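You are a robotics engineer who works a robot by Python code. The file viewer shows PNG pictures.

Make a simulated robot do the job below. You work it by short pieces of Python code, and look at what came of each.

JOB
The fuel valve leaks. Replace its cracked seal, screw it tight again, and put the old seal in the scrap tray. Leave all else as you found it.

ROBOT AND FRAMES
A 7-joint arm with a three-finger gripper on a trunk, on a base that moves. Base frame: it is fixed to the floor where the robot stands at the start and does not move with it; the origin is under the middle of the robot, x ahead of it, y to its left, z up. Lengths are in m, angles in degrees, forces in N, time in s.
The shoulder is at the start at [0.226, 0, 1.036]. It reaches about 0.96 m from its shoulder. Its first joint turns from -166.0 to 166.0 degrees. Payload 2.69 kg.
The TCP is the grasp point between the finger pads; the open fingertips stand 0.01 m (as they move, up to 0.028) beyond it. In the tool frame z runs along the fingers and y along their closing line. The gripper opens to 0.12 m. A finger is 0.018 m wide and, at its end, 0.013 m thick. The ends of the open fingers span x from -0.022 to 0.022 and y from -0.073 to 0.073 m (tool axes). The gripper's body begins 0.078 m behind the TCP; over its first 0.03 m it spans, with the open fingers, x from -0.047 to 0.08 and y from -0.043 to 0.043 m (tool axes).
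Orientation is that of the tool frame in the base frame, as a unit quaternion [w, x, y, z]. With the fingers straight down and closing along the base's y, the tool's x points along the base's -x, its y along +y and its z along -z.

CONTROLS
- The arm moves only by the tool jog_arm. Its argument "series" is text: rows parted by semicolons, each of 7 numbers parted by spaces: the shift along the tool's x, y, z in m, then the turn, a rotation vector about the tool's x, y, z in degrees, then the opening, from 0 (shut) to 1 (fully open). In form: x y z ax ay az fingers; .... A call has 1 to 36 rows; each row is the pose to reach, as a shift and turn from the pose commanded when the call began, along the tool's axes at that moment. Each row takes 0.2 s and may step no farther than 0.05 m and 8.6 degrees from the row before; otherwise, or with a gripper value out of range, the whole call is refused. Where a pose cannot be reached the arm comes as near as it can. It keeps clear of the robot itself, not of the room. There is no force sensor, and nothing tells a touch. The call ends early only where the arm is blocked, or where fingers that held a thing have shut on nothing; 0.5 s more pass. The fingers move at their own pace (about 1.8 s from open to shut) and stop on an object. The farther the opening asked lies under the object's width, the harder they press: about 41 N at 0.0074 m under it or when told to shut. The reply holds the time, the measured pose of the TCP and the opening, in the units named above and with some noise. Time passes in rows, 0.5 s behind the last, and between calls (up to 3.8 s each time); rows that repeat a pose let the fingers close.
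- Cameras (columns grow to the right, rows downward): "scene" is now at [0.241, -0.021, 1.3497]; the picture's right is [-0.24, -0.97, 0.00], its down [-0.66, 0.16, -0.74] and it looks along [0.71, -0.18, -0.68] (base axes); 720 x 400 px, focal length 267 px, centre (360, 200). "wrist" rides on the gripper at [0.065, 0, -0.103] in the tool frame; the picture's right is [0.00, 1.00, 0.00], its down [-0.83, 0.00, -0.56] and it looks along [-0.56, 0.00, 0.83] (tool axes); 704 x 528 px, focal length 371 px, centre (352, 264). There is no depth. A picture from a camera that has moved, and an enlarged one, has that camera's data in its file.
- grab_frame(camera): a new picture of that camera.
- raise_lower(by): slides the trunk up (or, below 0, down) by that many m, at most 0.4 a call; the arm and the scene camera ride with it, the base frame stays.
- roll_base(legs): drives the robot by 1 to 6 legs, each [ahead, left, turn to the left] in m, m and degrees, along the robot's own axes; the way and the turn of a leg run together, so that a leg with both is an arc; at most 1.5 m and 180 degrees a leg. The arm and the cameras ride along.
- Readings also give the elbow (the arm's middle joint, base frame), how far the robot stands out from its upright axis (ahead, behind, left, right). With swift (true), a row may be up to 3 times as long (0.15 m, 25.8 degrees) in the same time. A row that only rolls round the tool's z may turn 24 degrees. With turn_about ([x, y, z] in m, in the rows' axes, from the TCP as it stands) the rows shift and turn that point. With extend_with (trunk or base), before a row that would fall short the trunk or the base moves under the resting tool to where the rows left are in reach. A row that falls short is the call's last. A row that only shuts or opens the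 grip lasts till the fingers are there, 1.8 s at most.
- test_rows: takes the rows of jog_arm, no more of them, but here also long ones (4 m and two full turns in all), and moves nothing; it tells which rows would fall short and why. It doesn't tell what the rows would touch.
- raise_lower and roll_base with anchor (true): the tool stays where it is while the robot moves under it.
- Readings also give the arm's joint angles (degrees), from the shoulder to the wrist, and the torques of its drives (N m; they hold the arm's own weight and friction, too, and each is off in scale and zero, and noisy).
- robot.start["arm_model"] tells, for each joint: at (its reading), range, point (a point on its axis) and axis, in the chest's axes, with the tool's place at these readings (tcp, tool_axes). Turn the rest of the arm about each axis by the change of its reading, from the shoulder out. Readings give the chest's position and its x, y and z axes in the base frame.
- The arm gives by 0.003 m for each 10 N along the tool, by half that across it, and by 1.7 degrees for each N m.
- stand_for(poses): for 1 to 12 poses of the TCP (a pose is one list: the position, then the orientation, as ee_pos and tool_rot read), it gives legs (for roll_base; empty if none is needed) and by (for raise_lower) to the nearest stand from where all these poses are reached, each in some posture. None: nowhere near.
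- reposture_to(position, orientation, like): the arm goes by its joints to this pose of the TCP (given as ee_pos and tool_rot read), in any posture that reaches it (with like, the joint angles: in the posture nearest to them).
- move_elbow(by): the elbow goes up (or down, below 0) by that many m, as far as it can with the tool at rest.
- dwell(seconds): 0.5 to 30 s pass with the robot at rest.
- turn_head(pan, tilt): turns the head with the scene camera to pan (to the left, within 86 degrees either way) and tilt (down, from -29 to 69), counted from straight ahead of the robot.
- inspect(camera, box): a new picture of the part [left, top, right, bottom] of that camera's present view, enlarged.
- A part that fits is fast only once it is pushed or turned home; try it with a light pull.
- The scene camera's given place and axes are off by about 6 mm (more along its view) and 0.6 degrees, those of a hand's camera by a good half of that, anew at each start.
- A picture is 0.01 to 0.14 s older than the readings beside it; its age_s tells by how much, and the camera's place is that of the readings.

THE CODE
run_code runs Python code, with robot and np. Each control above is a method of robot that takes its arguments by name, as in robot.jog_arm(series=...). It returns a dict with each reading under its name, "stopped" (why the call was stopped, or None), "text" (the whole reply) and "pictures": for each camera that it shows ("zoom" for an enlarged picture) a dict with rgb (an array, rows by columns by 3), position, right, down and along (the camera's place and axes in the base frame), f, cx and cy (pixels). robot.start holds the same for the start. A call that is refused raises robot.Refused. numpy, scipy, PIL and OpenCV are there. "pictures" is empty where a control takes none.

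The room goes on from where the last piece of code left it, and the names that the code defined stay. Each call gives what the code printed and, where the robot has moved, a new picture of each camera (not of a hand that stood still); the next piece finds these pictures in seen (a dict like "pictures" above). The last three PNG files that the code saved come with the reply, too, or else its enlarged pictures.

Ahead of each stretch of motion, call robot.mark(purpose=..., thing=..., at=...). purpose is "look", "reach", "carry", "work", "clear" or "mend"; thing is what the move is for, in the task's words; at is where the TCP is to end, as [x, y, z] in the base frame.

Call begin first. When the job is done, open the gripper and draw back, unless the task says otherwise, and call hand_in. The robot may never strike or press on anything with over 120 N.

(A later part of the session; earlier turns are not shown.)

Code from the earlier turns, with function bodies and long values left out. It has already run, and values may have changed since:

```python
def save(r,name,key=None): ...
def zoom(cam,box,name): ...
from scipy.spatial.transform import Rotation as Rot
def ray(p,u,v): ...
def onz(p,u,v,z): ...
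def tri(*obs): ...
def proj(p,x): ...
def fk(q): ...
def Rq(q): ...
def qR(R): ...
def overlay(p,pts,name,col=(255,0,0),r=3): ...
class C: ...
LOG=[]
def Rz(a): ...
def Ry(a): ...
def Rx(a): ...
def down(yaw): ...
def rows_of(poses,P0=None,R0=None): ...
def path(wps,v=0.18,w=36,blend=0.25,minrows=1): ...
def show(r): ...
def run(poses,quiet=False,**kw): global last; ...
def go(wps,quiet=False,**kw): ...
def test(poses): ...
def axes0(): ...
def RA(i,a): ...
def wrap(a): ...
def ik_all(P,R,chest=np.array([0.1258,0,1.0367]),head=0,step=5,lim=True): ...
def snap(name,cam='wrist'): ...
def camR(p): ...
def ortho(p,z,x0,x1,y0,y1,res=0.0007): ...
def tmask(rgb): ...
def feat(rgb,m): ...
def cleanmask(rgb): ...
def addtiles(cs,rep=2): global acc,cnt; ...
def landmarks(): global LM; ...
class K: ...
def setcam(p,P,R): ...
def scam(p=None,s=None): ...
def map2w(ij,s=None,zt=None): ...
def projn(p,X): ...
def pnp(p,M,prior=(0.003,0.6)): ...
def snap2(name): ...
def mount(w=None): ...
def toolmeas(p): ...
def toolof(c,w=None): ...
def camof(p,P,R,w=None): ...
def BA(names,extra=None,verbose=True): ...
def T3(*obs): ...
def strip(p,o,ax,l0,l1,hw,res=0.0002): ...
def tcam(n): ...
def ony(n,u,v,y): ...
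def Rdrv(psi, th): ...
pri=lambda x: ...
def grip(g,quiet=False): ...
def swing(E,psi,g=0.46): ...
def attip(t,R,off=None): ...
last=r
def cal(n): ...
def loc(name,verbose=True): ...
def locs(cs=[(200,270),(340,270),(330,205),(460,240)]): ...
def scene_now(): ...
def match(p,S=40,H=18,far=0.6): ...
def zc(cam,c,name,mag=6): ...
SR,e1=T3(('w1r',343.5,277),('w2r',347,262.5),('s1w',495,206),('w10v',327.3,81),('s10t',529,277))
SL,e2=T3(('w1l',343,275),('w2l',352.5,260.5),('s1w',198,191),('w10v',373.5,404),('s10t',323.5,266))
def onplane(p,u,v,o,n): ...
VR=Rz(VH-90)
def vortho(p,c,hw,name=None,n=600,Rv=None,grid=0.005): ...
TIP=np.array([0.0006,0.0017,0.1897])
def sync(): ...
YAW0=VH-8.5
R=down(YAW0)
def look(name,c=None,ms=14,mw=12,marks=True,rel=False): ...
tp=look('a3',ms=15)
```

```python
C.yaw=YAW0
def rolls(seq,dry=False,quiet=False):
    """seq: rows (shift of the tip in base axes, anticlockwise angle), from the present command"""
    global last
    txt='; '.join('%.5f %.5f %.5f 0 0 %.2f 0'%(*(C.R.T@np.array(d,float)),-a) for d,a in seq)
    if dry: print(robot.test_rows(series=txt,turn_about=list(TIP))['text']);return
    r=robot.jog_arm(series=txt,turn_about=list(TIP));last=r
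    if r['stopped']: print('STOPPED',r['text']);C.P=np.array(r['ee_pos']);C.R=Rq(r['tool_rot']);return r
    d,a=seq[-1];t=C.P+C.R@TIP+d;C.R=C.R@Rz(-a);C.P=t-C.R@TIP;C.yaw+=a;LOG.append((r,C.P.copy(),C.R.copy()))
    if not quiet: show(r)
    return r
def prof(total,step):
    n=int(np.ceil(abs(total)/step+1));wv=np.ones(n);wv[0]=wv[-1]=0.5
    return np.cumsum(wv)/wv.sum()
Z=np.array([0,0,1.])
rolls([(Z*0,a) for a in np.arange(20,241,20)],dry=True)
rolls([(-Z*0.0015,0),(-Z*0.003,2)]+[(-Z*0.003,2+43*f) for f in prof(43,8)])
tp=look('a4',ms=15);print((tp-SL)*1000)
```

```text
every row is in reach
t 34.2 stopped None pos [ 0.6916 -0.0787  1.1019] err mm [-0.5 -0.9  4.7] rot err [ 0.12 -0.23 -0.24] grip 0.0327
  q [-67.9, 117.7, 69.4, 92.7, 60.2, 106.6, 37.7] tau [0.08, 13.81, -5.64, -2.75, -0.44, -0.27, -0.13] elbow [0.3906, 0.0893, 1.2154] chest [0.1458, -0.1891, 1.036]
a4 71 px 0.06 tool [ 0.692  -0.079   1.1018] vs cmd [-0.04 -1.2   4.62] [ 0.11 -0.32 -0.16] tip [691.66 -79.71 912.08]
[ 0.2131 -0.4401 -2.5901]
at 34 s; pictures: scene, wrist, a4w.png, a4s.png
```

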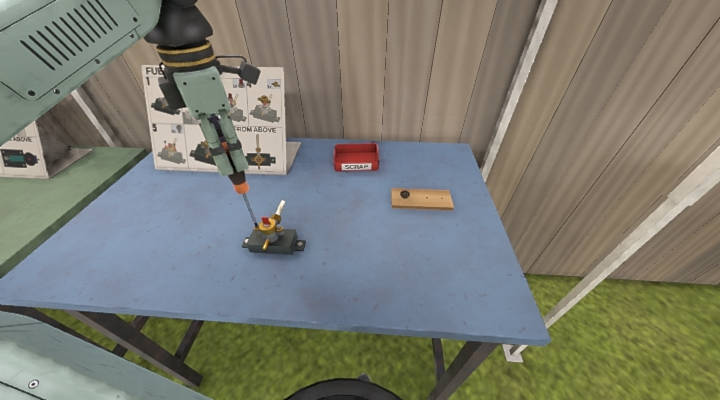

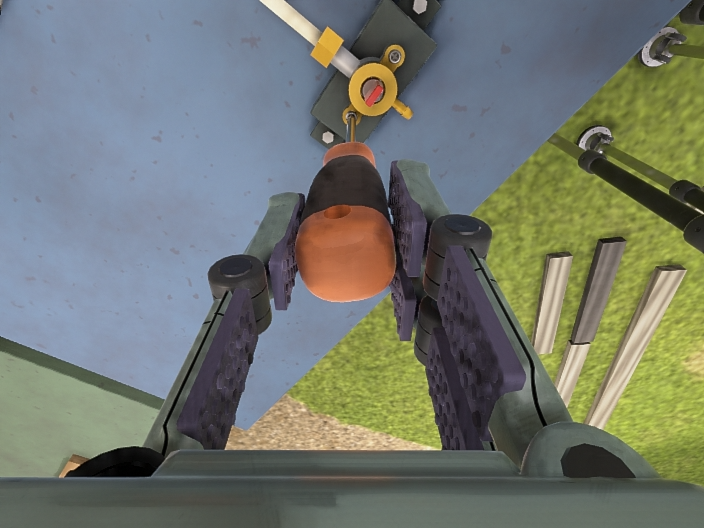

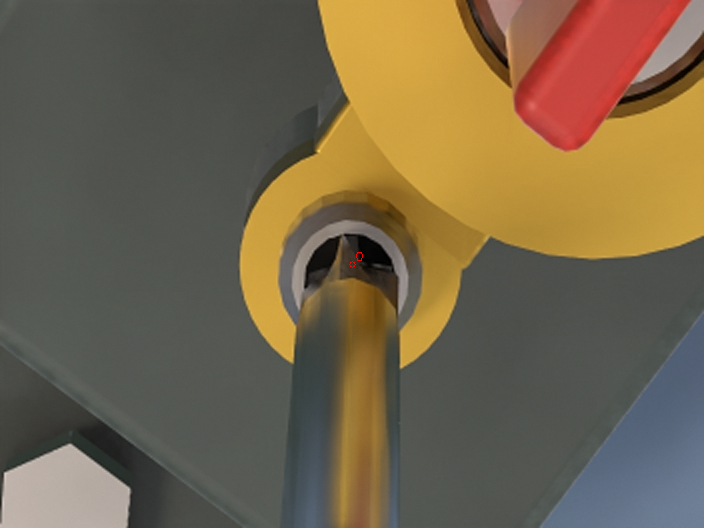

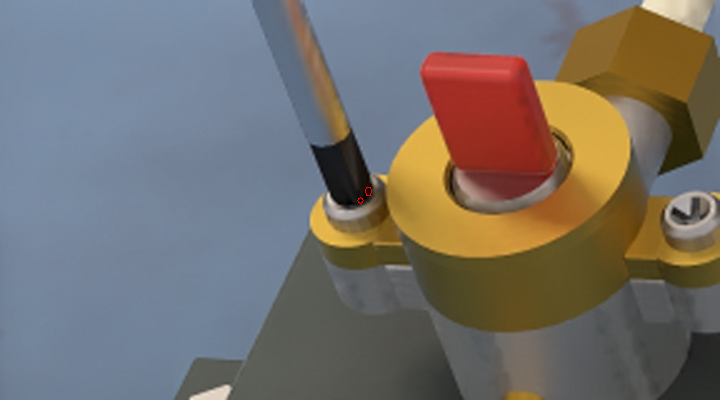

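```python
rolls([(Z*(0.002*min(1,f*4)+0.0003*f),180*f) for f in prof(180,18)])
tp=look('a5',ms=15);print((tp-SL)*1000,C.yaw)
```

```text
t 36.8 stopped None pos [ 0.6884 -0.079   1.1016] err mm [-0.8  1.   2.1] rot err [ 0.09 -0.07  0.01] grip 0.0327
  q [-68.5, 118.8, 70.0, 93.1, 58.9, 105.9, -142.2] tau [0.09, 13.95, -6.95, -3.37, -0.18, -0.75, -0.1] elbow [0.3894, 0.0853, 1.222] chest [0.1458, -0.1889, 1.036]
a5 81 px 0.07 tool [ 0.6903 -0.0804  1.1023] vs cmd [ 1.08 -0.4   2.79] [0.11 0.01 0.1 ] tip [691.69 -78.89 912.56]
[ 0.2418  0.3784 -2.105 ] 288.0605574868762
at 37 s; pictures: scene, wrist, a5w.png, a5s.png
```

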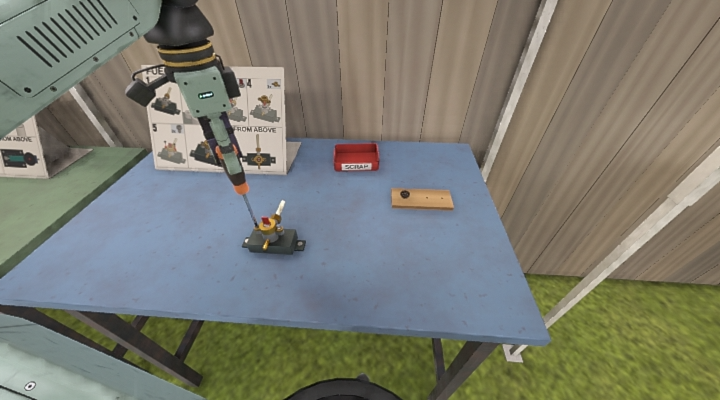

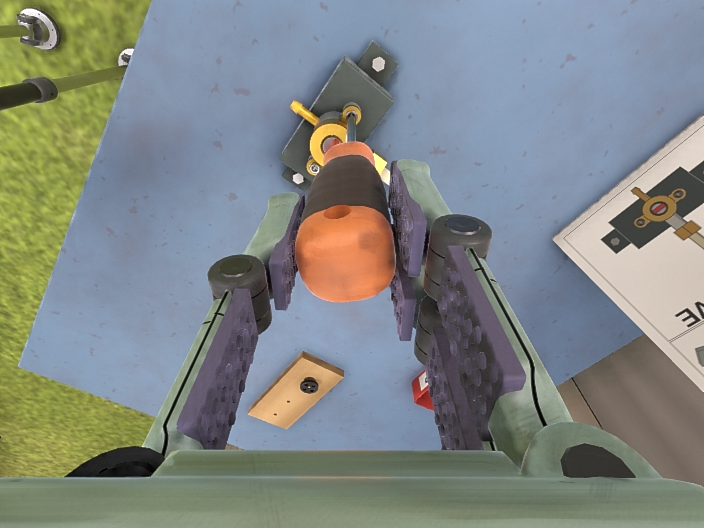

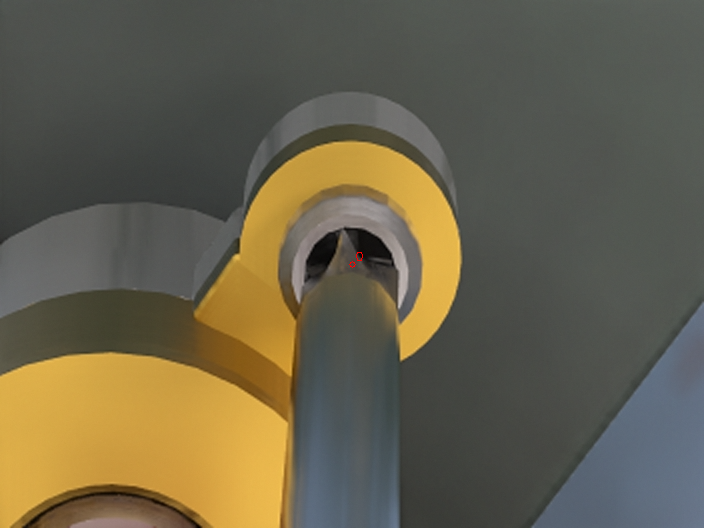

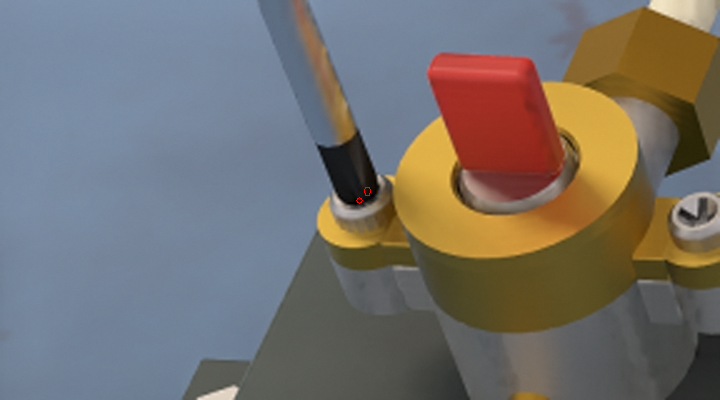

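```python
zc('wrist',(297,390),'a5b',6);zc('scene',(423,198),'s11b',9)
TIP=np.array([0.00035,0.00155,0.1897])
def unwind(a=-270,up=0.0075,**kw):
    return rolls([(Z*up*0.4,0),(Z*up*0.85,0),(Z*up,0)]+[(Z*up,a*f) for f in prof(a,23.5)],**kw)
unwind()
tp=look('a6',ms=15);print((tp-SL)*1000,C.yaw)
```

```text
t 40.5 stopped None pos [ 0.6916 -0.0796  1.1079] err mm [0.2 0.9 0.9] rot err [-0.08 -0.24 -0.  ] grip 0.0327
  q [-64.1, 111.3, 62.8, 92.0, 65.7, 114.1, 123.5] tau [-0.29, 17.37, -8.66, -3.06, -0.11, -0.02, -0.03] elbow [0.4208, 0.0956, 1.1818] chest [0.1461, -0.1896, 1.0362]
a6 77 px 0.09 tool [ 0.6923 -0.0819  1.1083] vs cmd [ 0.91 -1.37  1.33] [-0.01 -0.18  0.23] tip [692.07 -80.56 918.59]
[ 0.6235 -1.2949  3.9241] 18.060557486876178
at 40 s; pictures: scene, wrist, s11b.png, a6w.png, a6s.png
```

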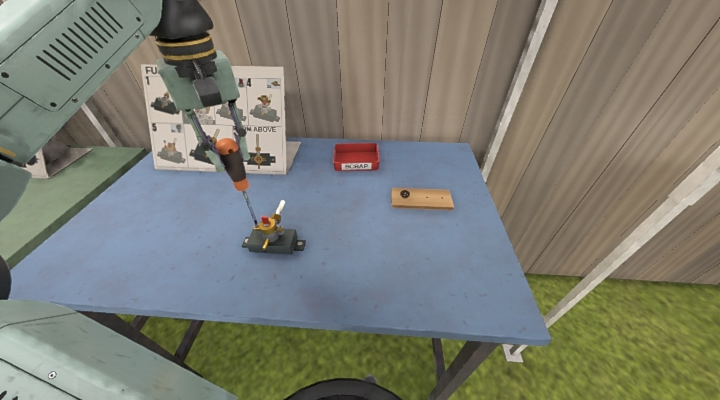

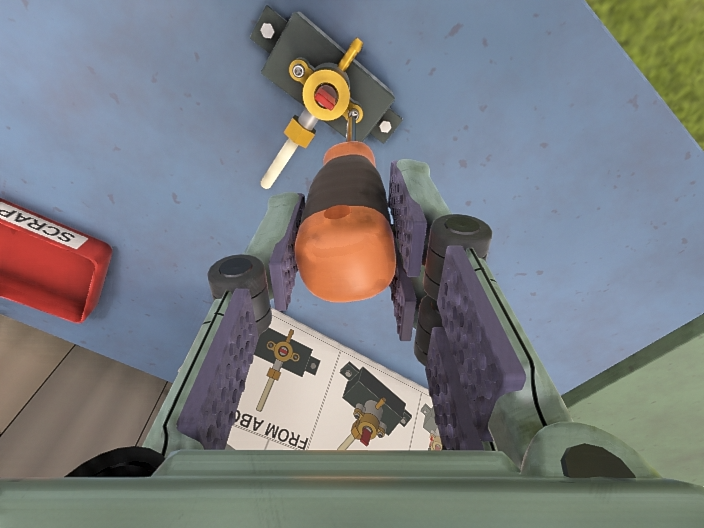

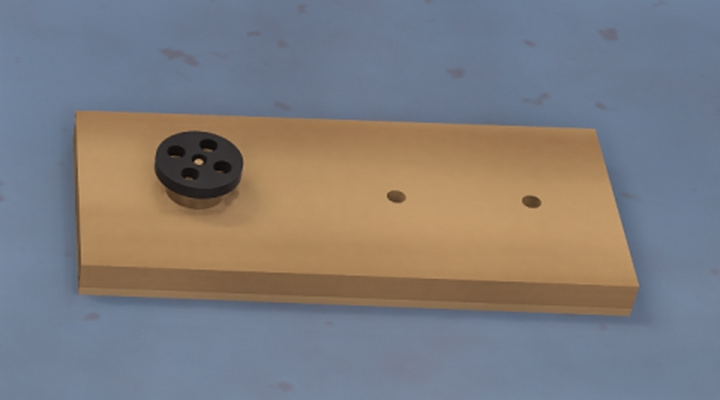

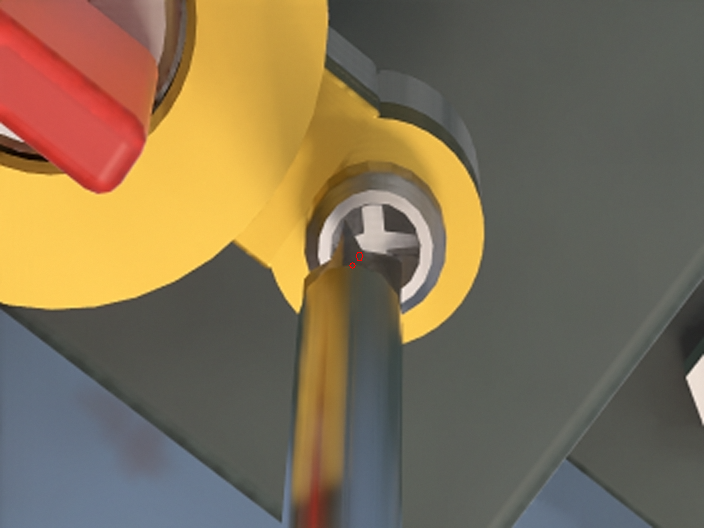

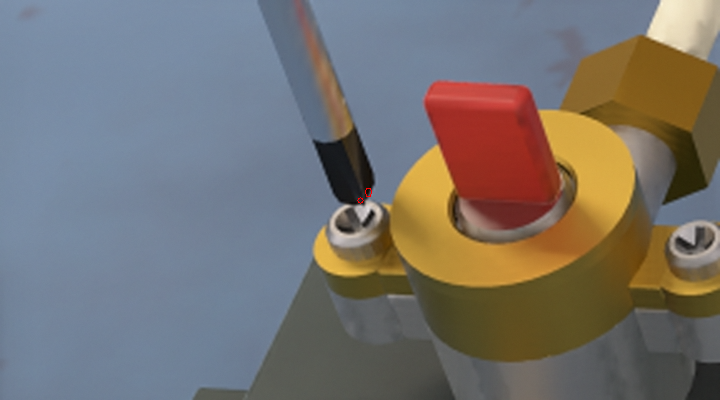

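```python
def stroke(a=270,dn=0.008,dxy=(0,0),pitch=0.0008,step=20,**kw):
    d=np.array([dxy[0],dxy[1],0.])
    return rolls([(d-Z*dn*0.3,0),(d-Z*dn*0.6,0),(d-Z*dn*0.85,0),(d-Z*dn,0)]+[(d+Z*(-dn+pitch*a/360*f),a*f) for f in prof(a,step)],**kw)
def tipnow(name,S):
    loc(name,verbose=False);t=(C.Pv+C.Rv@TIP-S)*1000;print('   tip-screw mm',t.round(2),'z over cmd %.2f'%((C.Pv-C.P)[2]*1000),'yaw err %.2f'%Rot.from_matrix(C.Rv@C.R.T).as_rotvec(degrees=True)[2]);return t
stroke(dxy=(0,0.0005));tipnow('a7',SL)
unwind()
tp=look('a8',ms=15);print((tp-SL)*1000,C.yaw)
```

```text
t 44.7 stopped None pos [ 0.688  -0.0796  1.1029] err mm [-1.2 -0.1  3.3] rot err [ 0.14 -0.39 -0.4 ] grip 0.0327
  q [-68.8, 118.8, 69.7, 93.4, 59.0, 105.8, -142.0] tau [0.18, 14.36, -6.63, -3.08, -0.32, -0.64, -0.11] elbow [0.389, 0.0886, 1.2212] chest [0.1464, -0.1888, 1.0371]
   tip-screw mm [ 0.23  0.78 -1.47] z over cmd 3.32 yaw err -0.22
t 48.4 stopped None pos [ 0.6922 -0.0803  1.1064] err mm [ 0.8 -0.3 -0.7] rot err [-0.23 -0.04 -0.  ] grip 0.0327
  q [-64.5, 112.0, 63.8, 91.5, 64.9, 113.4, 124.5] tau [-0.1, 18.21, -8.56, -3.67, -0.18, 0.01, -0.07] elbow [0.4147, 0.095, 1.1855] chest [0.1468, -0.1906, 1.0366]
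a8 75 px 0.06 tool [ 0.6936 -0.0795  1.1073] vs cmd [2.25 0.49 0.19] [-0.21  0.04 -0.01] tip [692.69 -78.85 917.55]
[1.2388 0.4144 2.882 ] 18.060557486876178
at 48 s; pictures: scene, wrist, a8w.png, a8s.png
```

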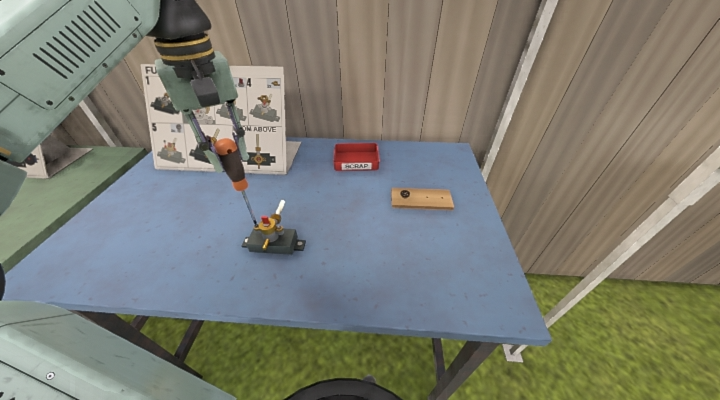

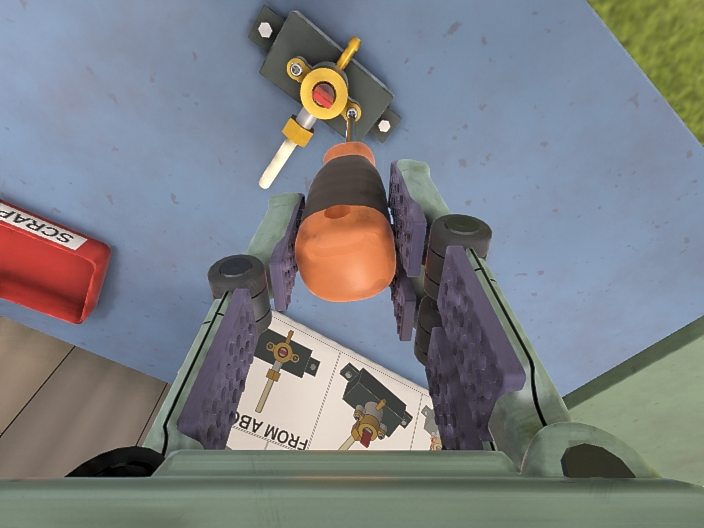

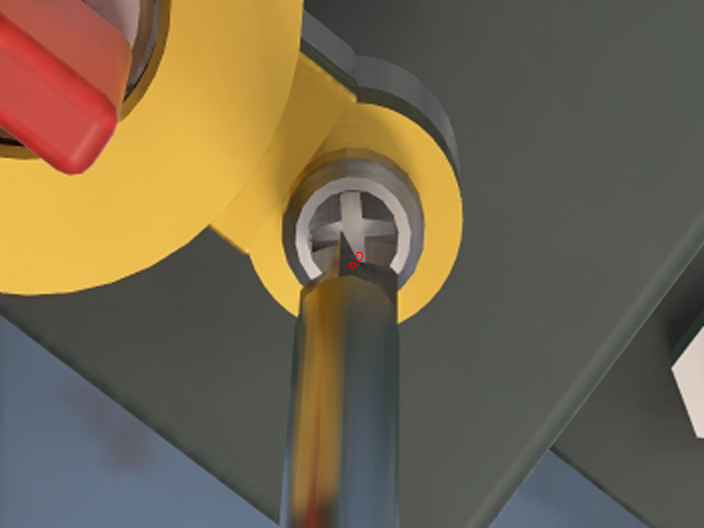

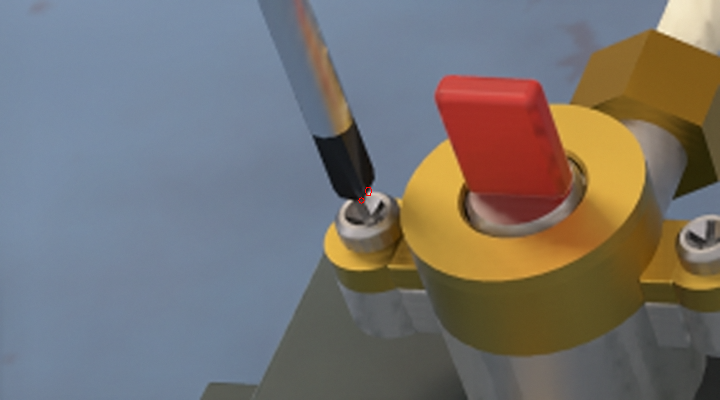

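```python
TIP=np.array([0.0001,0.00135,0.1897])
def lift(up=0.0075,**kw): return rolls([(Z*up*0.3,0),(Z*up*0.75,0),(Z*up,0)],**kw)
stroke(dn=0.0068,dxy=(-0.0008,-0.0002));tipnow('a9',SL)
lift()
tp=look('a10',ms=15);print((tp-SL)*1000,C.yaw)
```

```text
t 52.5 stopped None pos [ 0.6874 -0.0805  1.1032] err mm [-1.4 -1.   2.3] rot err [ 0.16  0.03 -0.24] grip 0.0327
  q [-68.8, 119.7, 70.5, 93.0, 58.3, 105.4, -141.6] tau [0.32, 14.91, -7.11, -3.36, -0.55, -0.43, -0.12] elbow [0.388, 0.0833, 1.2247] chest [0.1449, -0.1892, 1.0373]
   tip-screw mm [ 0.16  0.44 -0.85] z over cmd 2.64 yaw err -0.13
t 53.5 stopped None pos [ 0.6877 -0.0802  1.1089] err mm [-1.1 -0.7  0.5] rot err [-0.18 -0.44  0.17] grip 0.0327
  q [-69.2, 120.1, 69.9, 92.8, 57.7, 105.4, -141.8] tau [0.14, 16.69, -8.44, -5.11, -0.14, -0.01, -0.08] elbow [0.3852, 0.0855, 1.2293] chest [0.1452, -0.1891, 1.0372]
a10 82 px 0.08 tool [ 0.6887 -0.0808  1.1088] vs cmd [-0.13 -1.3   0.46] [-0.12 -0.38  0.27] tip [691.22 -80.66 919.14]
[-0.2279 -1.3971  4.4695] 288.0605574868762
at 53 s; pictures: scene, wrist, a10w.png, a10s.png
```

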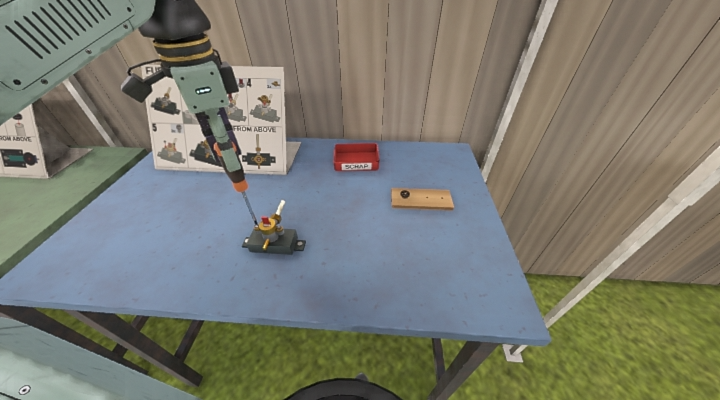

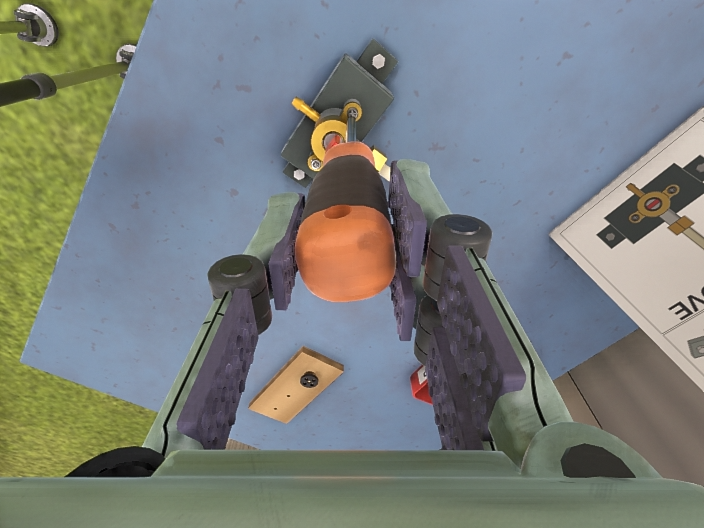

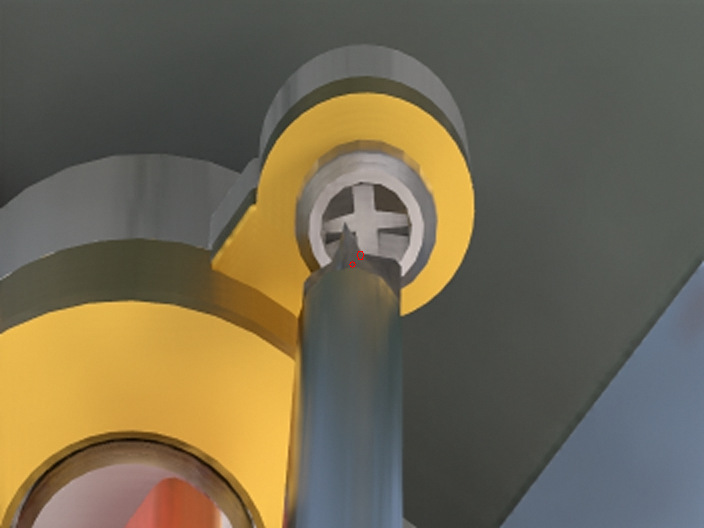

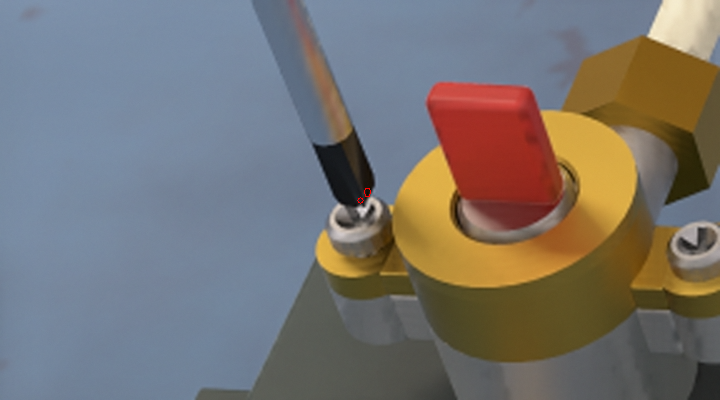

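```python
TIP=np.array([0.0003,0.00135,0.1897])
def cycle(a=270,back=None,dn=0.0075,dxy=(0,0),pitch=0.0008,step=20,**kw):
    back=-a if back is None else back;d=np.array([dxy[0],dxy[1],0.])
    s=[(d*f,back*f) for f in prof(back,23.5)]+[(d-Z*dn*k,back) for k in (0.25,0.55,0.85,1)]+[(d+Z*(-dn+pitch*a/360*f),back+a*f) for f in prof(a,step)]
    return rolls(s,**kw)
cycle(dxy=(0,0.0003));tipnow('a11',SL)
lift()
tp=look('a12',ms=15);print((tp-SL)*1000,C.yaw)
```

```text
t 60.2 stopped None pos [ 0.6893 -0.0785  1.1029] err mm [0.5 0.7 1.4] rot err [-0.07 -0.09 -0.08] grip 0.0327
  q [-68.8, 119.3, 70.2, 92.9, 58.4, 105.6, -141.8] tau [0.57, 15.14, -6.6, -3.61, -0.41, -0.29, -0.13] elbow [0.3861, 0.0865, 1.2249] chest [0.1459, -0.1893, 1.0379]
   tip-screw mm [ 0.17  0.52 -0.29] z over cmd 2.60 yaw err 0.06
t 61.1 stopped None pos [ 0.6894 -0.0789  1.1087] err mm [ 0.6  0.3 -0.3] rot err [-0.32 -0.05  0.01] grip 0.0327
  q [-68.6, 119.6, 70.0, 92.0, 58.1, 105.9, -141.5] tau [-0.48, 16.98, -8.67, -4.7, -0.22, -0.04, -0.03] elbow [0.3875, 0.0854, 1.2256] chest [0.1463, -0.1893, 1.0378]
a12 79 px 0.07 tool [ 0.6916 -0.08    1.109 ] vs cmd [ 2.81 -0.86  0.07] [-0.28 -0.1   0.04] tip [693.15 -80.27 919.33]
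[ 1.7065 -1.0018  4.6676] 288.0605574868762
at 61 s; pictures: scene, wrist, a12w.png, a12s.png
```

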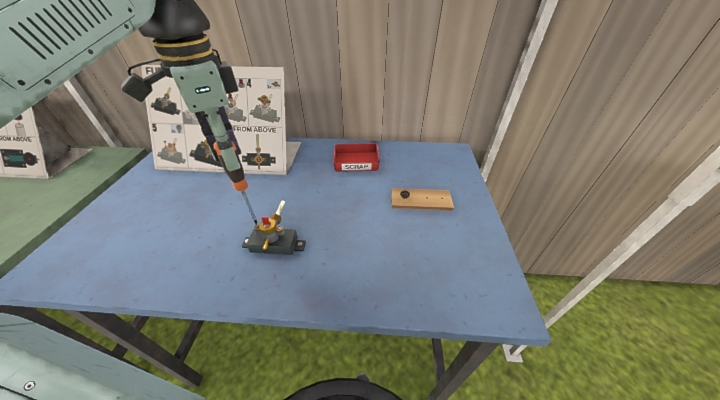

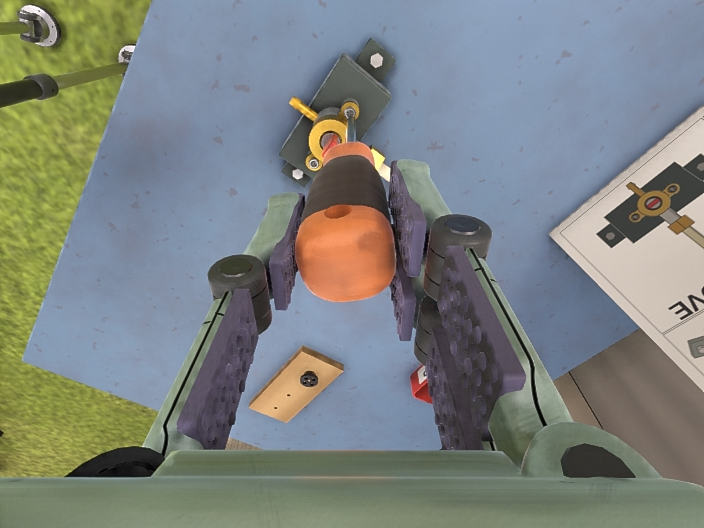

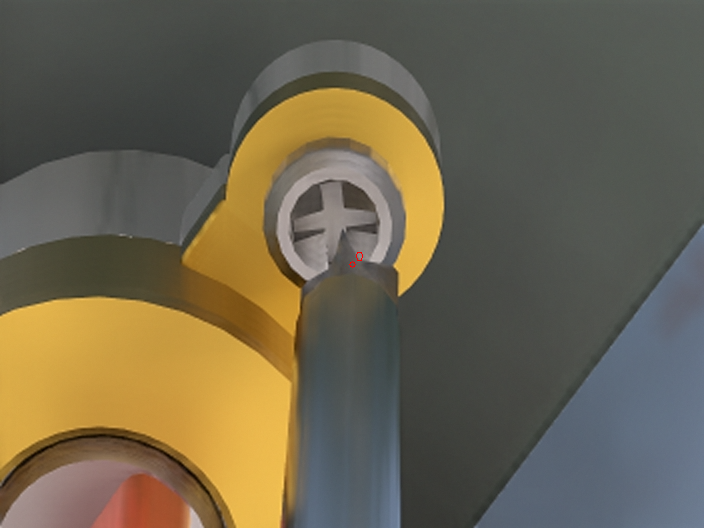

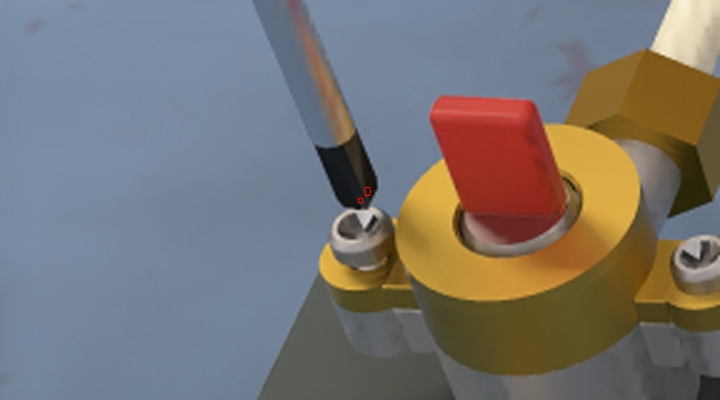

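```python
cycle(dxy=(-0.0009,0.0004));tipnow('a13',SL)
lift()
tp=look('a14',ms=15);print((tp-SL)*1000,C.yaw)
```

```text
t 67.9 stopped None pos [ 0.6866 -0.08    1.1043] err mm [-1.3 -1.2  2.2] rot err [ 0.01 -0.57 -0.33] grip 0.0327
  q [-69.3, 119.7, 70.0, 93.3, 58.2, 105.2, -141.4] tau [-0.21, 14.92, -6.39, -3.46, -0.46, 0.17, -0.1] elbow [0.384, 0.0828, 1.2268] chest [0.1453, -0.1896, 1.0354]
   tip-screw mm [0.28 0.61 0.31] z over cmd 2.59 yaw err -0.26
t 68.8 stopped None pos [ 0.6861 -0.0792  1.11  ] err mm [-1.8 -0.4  0.4] rot err [-0.13 -0.19 -0.4 ] grip 0.0327
  q [-69.1, 120.1, 69.8, 92.3, 57.7, 105.8, -141.1] tau [0.07, 16.78, -8.49, -5.18, -0.3, 0.03, -0.01] elbow [0.385, 0.0841, 1.2262] chest [0.1457, -0.1896, 1.0353]
a14 81 px 0.08 tool [ 0.6888 -0.0796  1.1105] vs cmd [ 0.89 -0.8   0.94] [-0.1  -0.26 -0.19] tip [690.88 -79.21 920.81]
[-0.5672  0.0525  6.1453] 288.0605574868762
at 69 s; pictures: scene, wrist, a14w.png, a14s.png
```

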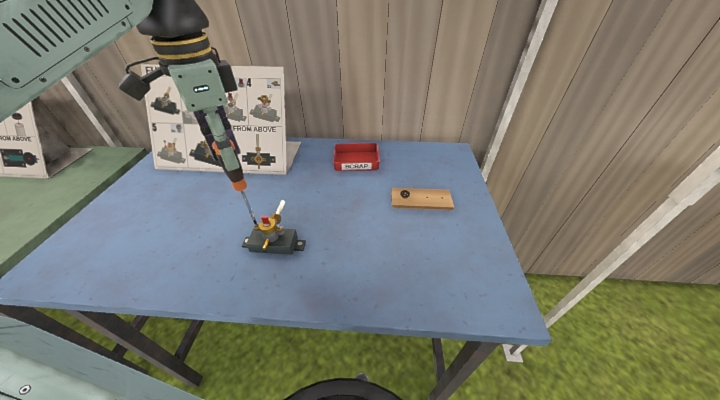

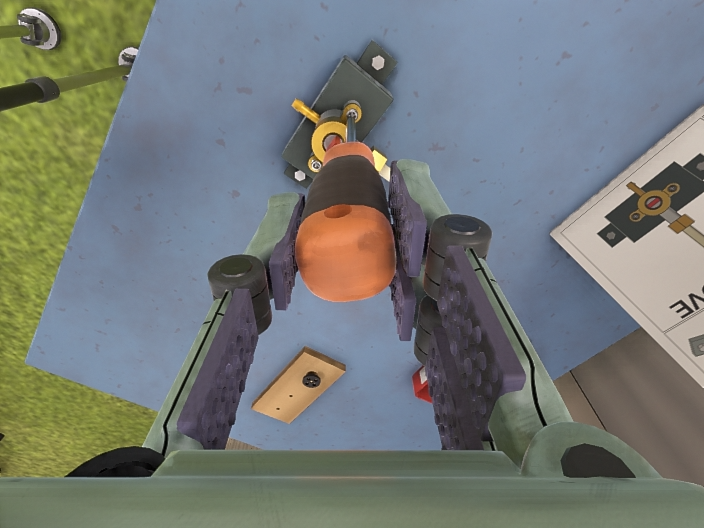

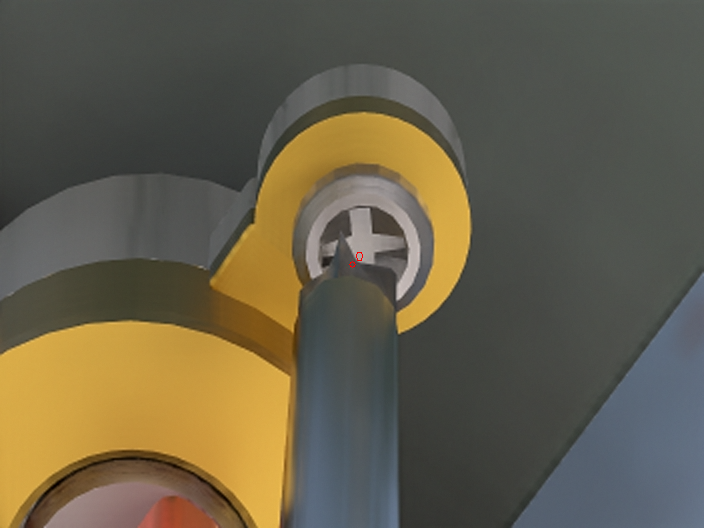

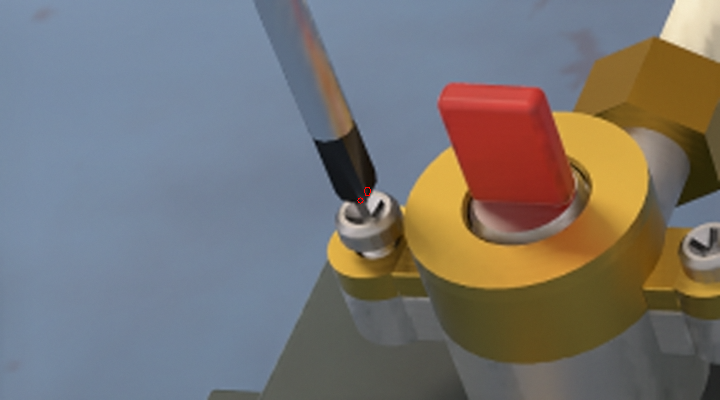

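```python
TIP=np.array([0.0001,0.0012,0.1897])
cycle(dxy=(0.0002,0.0));tipnow('a15',SL)
lift()
tp=look('a16',ms=15);print((tp-SL)*1000,C.yaw)
```

```text
t 75.7 stopped None pos [ 0.688  -0.0796  1.1053] err mm [-0.1 -0.8  2.6] rot err [ 0.3  -0.36 -0.24] grip 0.0327
  q [-69.1, 119.9, 70.2, 93.1, 58.2, 105.3, -141.6] tau [0.09, 15.13, -6.28, -3.81, -0.41, 0.18, -0.12] elbow [0.3891, 0.087, 1.2282] chest [0.1456, -0.1897, 1.0358]
   tip-screw mm [0.19 0.55 0.88] z over cmd 2.56 yaw err 0.01
t 76.5 stopped None pos [ 0.6884 -0.0789  1.1109] err mm [ 0.3 -0.1  0.7] rot err [-0.29 -0.21 -0.08] grip 0.0327
  q [-69.0, 120.2, 70.0, 92.1, 57.6, 105.8, -141.3] tau [0.29, 16.96, -7.99, -4.7, -0.19, -0.02, -0.04] elbow [0.3844, 0.0819, 1.2272] chest [0.1457, -0.1895, 1.0357]
a16 80 px 0.09 tool [ 0.6895 -0.0794  1.1106] vs cmd [ 1.41 -0.66  0.43] [-0.15 -0.2   0.08] tip [691.31 -79.47 920.9 ]
[-0.1375 -0.2051  6.2372] 288.0605574868762
at 77 s; pictures: scene, wrist, a16w.png, a16s.png
```

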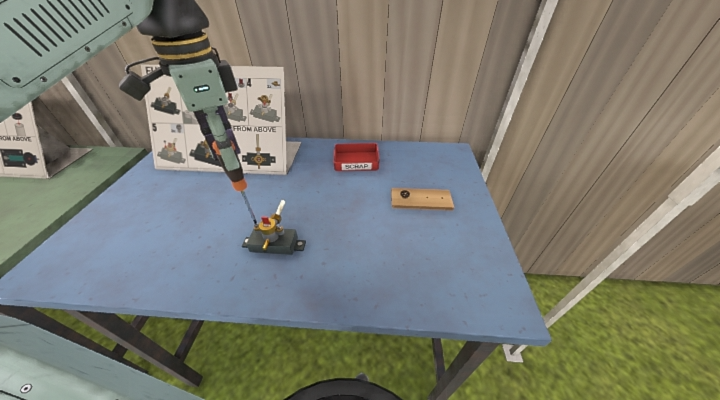

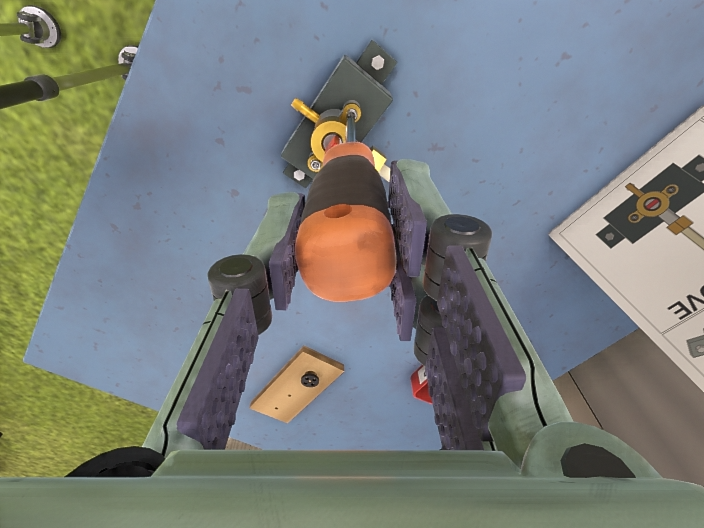

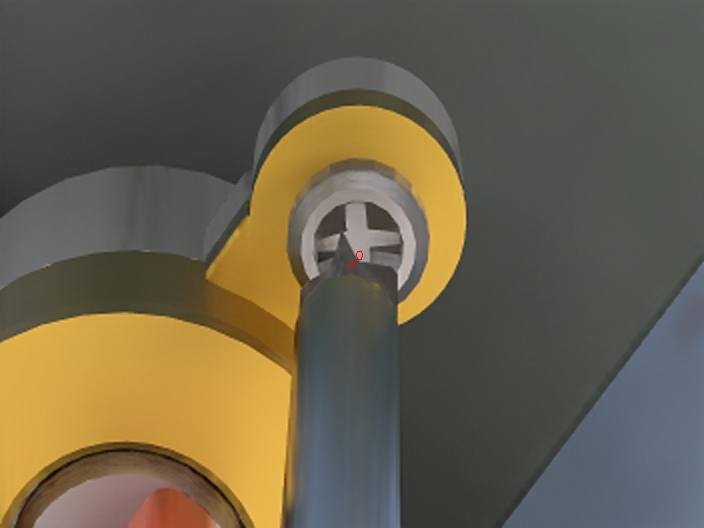

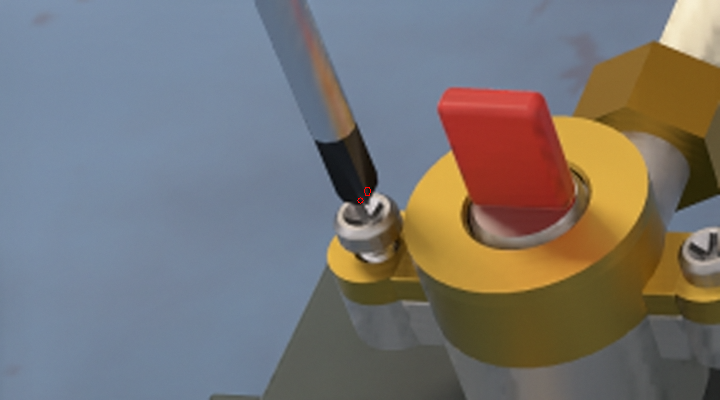

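```python
TIP=np.array([-0.0001,0.0011,0.1897])
cycle(dn=0.0072);tipnow('a17',SL)
lift(0.0072)
tp=look('a18',ms=15);print((tp-SL)*1000,C.yaw)
```

```text
t 83.4 stopped None pos [ 0.6883 -0.0783  1.1058] err mm [0.2 0.5 2.2] rot err [-0.11 -0.35 -0.08] grip 0.0327
  q [-69.4, 120.1, 70.5, 92.9, 57.7, 104.9, -141.2] tau [0.34, 15.08, -6.67, -3.62, -0.54, -0.04, -0.06] elbow [0.3831, 0.0868, 1.2274] chest [0.1448, -0.189, 1.0372]
   tip-screw mm [0.13 0.36 1.39] z over cmd 2.19 yaw err 0.02
t 84.3 stopped None pos [ 0.688  -0.0794  1.1118] err mm [-0.1 -0.6  1. ] rot err [-0.11 -0.35 -0.08] grip 0.0327
  q [-69.2, 120.7, 70.2, 92.3, 57.2, 105.4, -141.1] tau [-0.04, 16.68, -8.66, -5.11, -0.21, 0.0, -0.03] elbow [0.3866, 0.0823, 1.2306] chest [0.1449, -0.189, 1.0371]
a18 80 px 0.07 tool [ 0.6892 -0.0802  1.1117] vs cmd [ 1.11 -1.42  0.91] [-0.13 -0.21  0.04] tip [691.01 -80.39 921.98]
[-0.4405 -1.1237  7.3133] 288.0605574868762
at 84 s; pictures: scene, wrist, a18w.png, a18s.png
```

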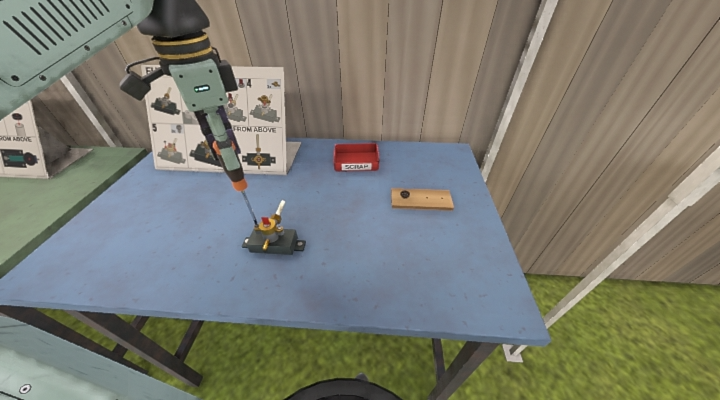

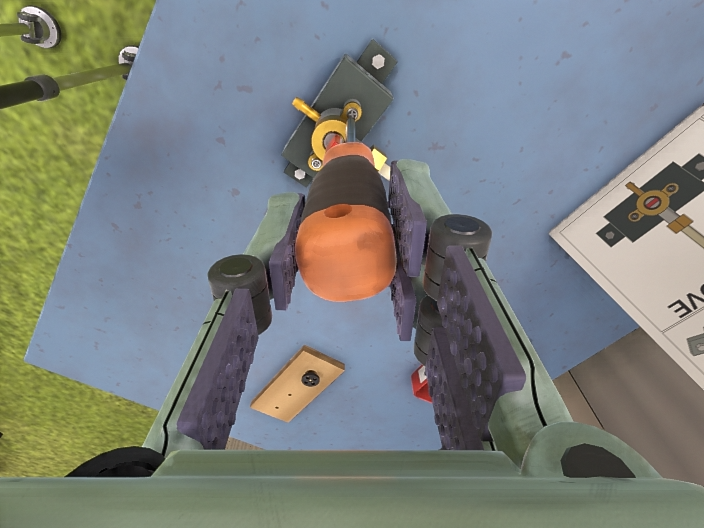

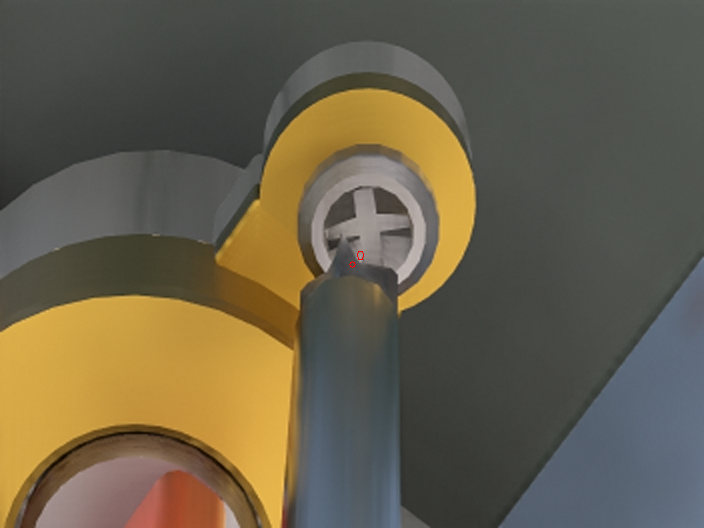

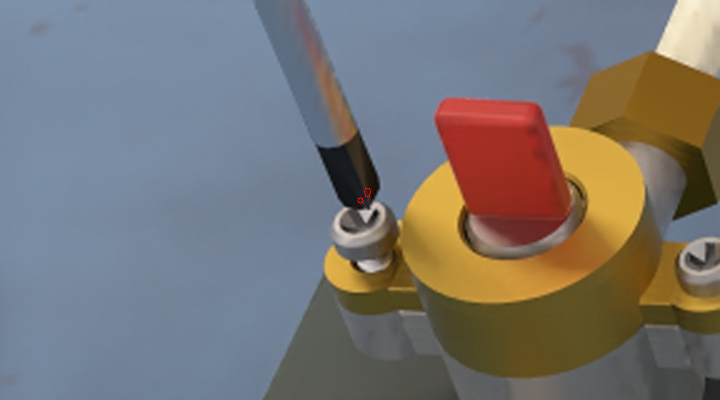

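```python
TIP=np.array([-0.00055,0.0011,0.1897])
cycle(dn=0.0072,dxy=(0,0.0007));tipnow('a19',SL)
lift(0.0072)
tp=look('a20',ms=15,rel=True);print((tp-SL)*1000,C.yaw)
```

```text
t 91.2 stopped None pos [ 0.6889 -0.0783  1.1053] err mm [ 0.8 -0.2  1.1] rot err [-0.2  -0.28  0.33] grip 0.0327
  q [-69.5, 120.5, 70.7, 93.0, 57.5, 104.6, -141.4] tau [0.28, 15.75, -7.05, -4.11, -0.27, -0.02, -0.1] elbow [0.385, 0.0822, 1.2311] chest [0.1447, -0.1889, 1.0369]
   tip-screw mm [ 0.48 -0.06  1.41] z over cmd 1.60 yaw err 0.34
t 91.9 stopped None pos [ 0.6888 -0.0785  1.1114] err mm [ 0.7 -0.4  0. ] rot err [-0.23 -0.12  0.17] grip 0.0327
  q [-69.4, 120.9, 70.5, 92.2, 57.1, 105.1, -141.0] tau [0.22, 16.86, -8.48, -5.04, -0.21, -0.02, -0.01] elbow [0.3826, 0.0845, 1.2337] chest [0.1449, -0.189, 1.0369]
a20 82 px 0.07 tool [ 0.6897 -0.0788  1.111 ] vs cmd [ 1.56 -0.73 -0.37] [-0.08 -0.24  0.24] tip [691.72 -79.25 921.3 ]
scene 134 px 0.033 [-0.04 -0.32  0.02] [0.    0.008 0.002] [ 0.259  -0.2049  1.3491]
[0.27   0.0153 6.6346] 288.0605574868762
at 92 s; pictures: scene, wrist, a20w.png, a20s.png
```

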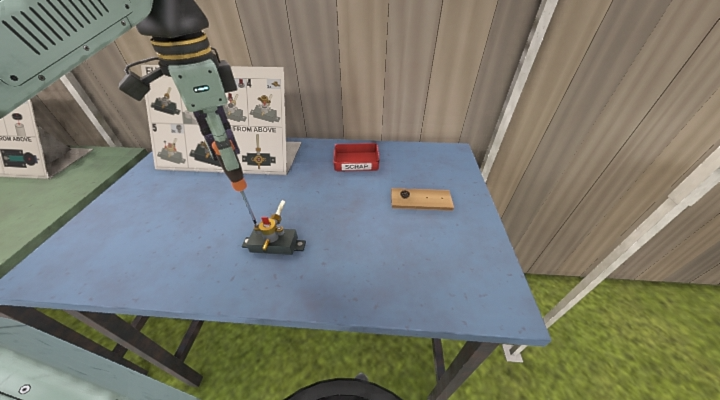

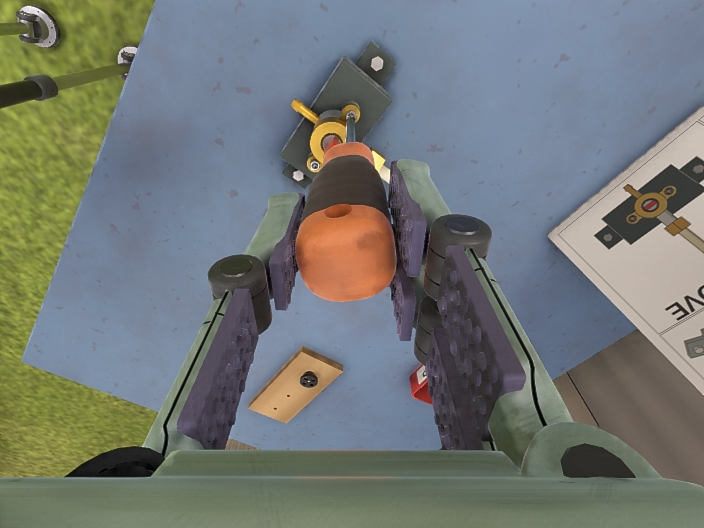

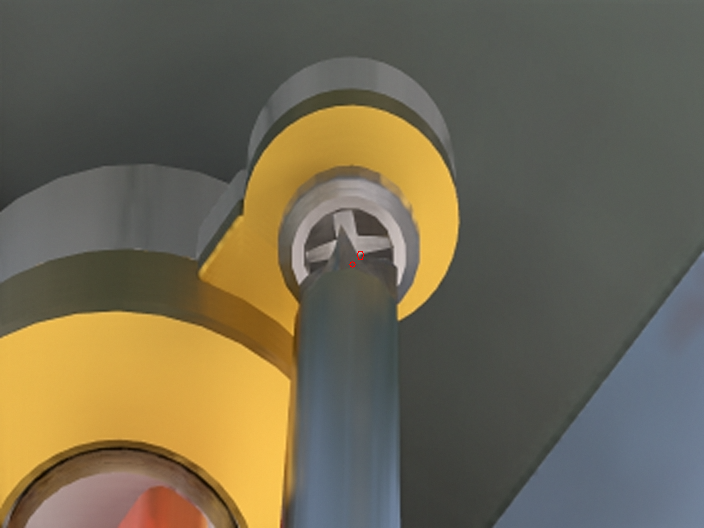

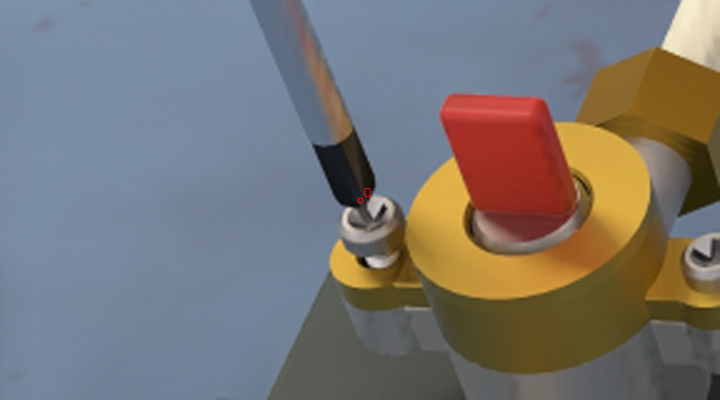

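```python
def hop(target,dyaw,n=None,side=0.018,up=0.011):
    """tip from where it is (as seen) round the front of the lever to target"""
    t0=C.Pv+C.Rv@TIP;D=np.array(target)-t0;fs=prof(dyaw,22) if abs(dyaw)>150 else prof(1,1/9.)
    s=[]
    for f in fs:
        g=(1-np.cos(np.pi*f))/2
        s.append((D*g-VR[:,0]*side*np.sin(np.pi*g)**0.8*(g<1)+Z*up*abs(np.sin(np.pi*f))**0.7*(f<1),dyaw*f))
    return s
sync()
robot.mark(purpose='reach',thing='right screw',at=list(attip(SR,C.R)))
s=hop(SR+Z*0.0035,-225);print(np.round([np.r_[d*1000,a] for d,a in s],1))
rolls(s)
tp=look('b1',ms=15);print((tp-SR)*1000,C.yaw)
```

```text
[[  -0.7   -0.     2.8  -10.2]
 [  -4.3   -1.     5.8  -30.7]
 [  -9.7   -3.2    7.8  -51.1]
 [ -16.    -6.8    9.   -71.6]
 [ -21.5  -11.8    9.5  -92. ]
 [ -25.1  -18.1    9.4 -112.5]
 [ -26.1  -25.2    8.6 -133. ]
 [ -24.7  -32.5    7.2 -153.4]
 [ -21.9  -39.1    5.3 -173.9]
 [ -19.   -44.2    2.8 -194.3]
 [ -16.7  -47.1   -0.5 -214.8]
 [ -16.1  -47.5   -3.3 -225. ]]
Traceback (most recent call last):
  File "code47", line 13, in <module>
    rolls(s)
    ~~~~~^^^
  File "code37", line 8, in rolls
    r=robot.jog_arm(series=txt,turn_about=list(TIP));last=r
Refused: row 1 steps farther than a row can; nothing moved
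at 92 s; pictures: scene, wrist
```

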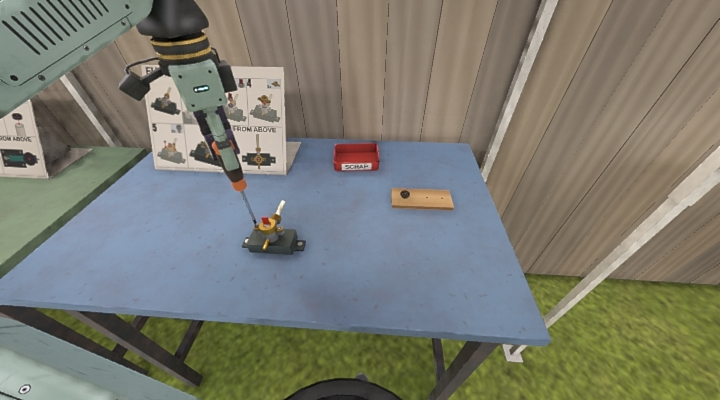

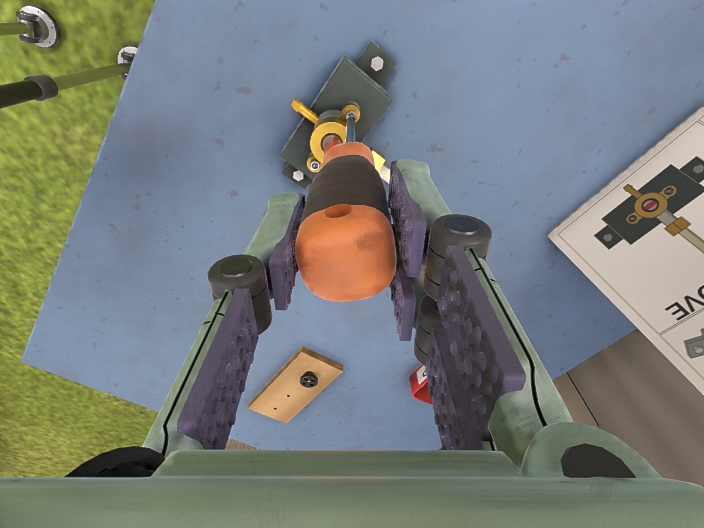

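```python
def hop(target,dyaw,side=0.018,up=0.011):
    t0=C.Pv+C.Rv@TIP;D=np.array(target)-t0;fs=prof(dyaw,8.4) if abs(dyaw)>75 else prof(1,1/9.)
    s=[]
    for f in fs:
        g=(1-np.cos(np.pi*f))/2
        s.append((D*g-VR[:,0]*side*abs(np.sin(np.pi*g))**0.8+Z*up*abs(np.sin(np.pi*f))**0.7,dyaw*f))
    return s
rolls(hop(SR+Z*0.0035,-225))
tp=look('b1',ms=15);print((tp-SR)*1000,C.yaw)
```

```text
t 97.9 stopped None pos [ 0.6747 -0.1266  1.1081] err mm [-0.8  0.9  0.4] rot err [ 0.04  0.09 -0.22] grip 0.0327
  q [-62.5, 112.4, 62.0, 97.2, 62.1, 112.4, 71.0] tau [-0.48, 16.37, -8.57, -3.61, -0.12, -0.13, -0.1] elbow [0.4236, 0.0865, 1.1886] chest [0.1448, -0.1891, 1.0374]
b1 57 px 0.07 tool [ 0.6744 -0.1272  1.1083] vs cmd [-1.16  0.28  0.61] [-0.06  0.17 -0.12] tip [ 673.87 -126.73  918.61]
[-1.7329  0.0671  4.1104] 63.06055748687618
at 98 s; pictures: scene, wrist, b1w.png, b1s.png
```

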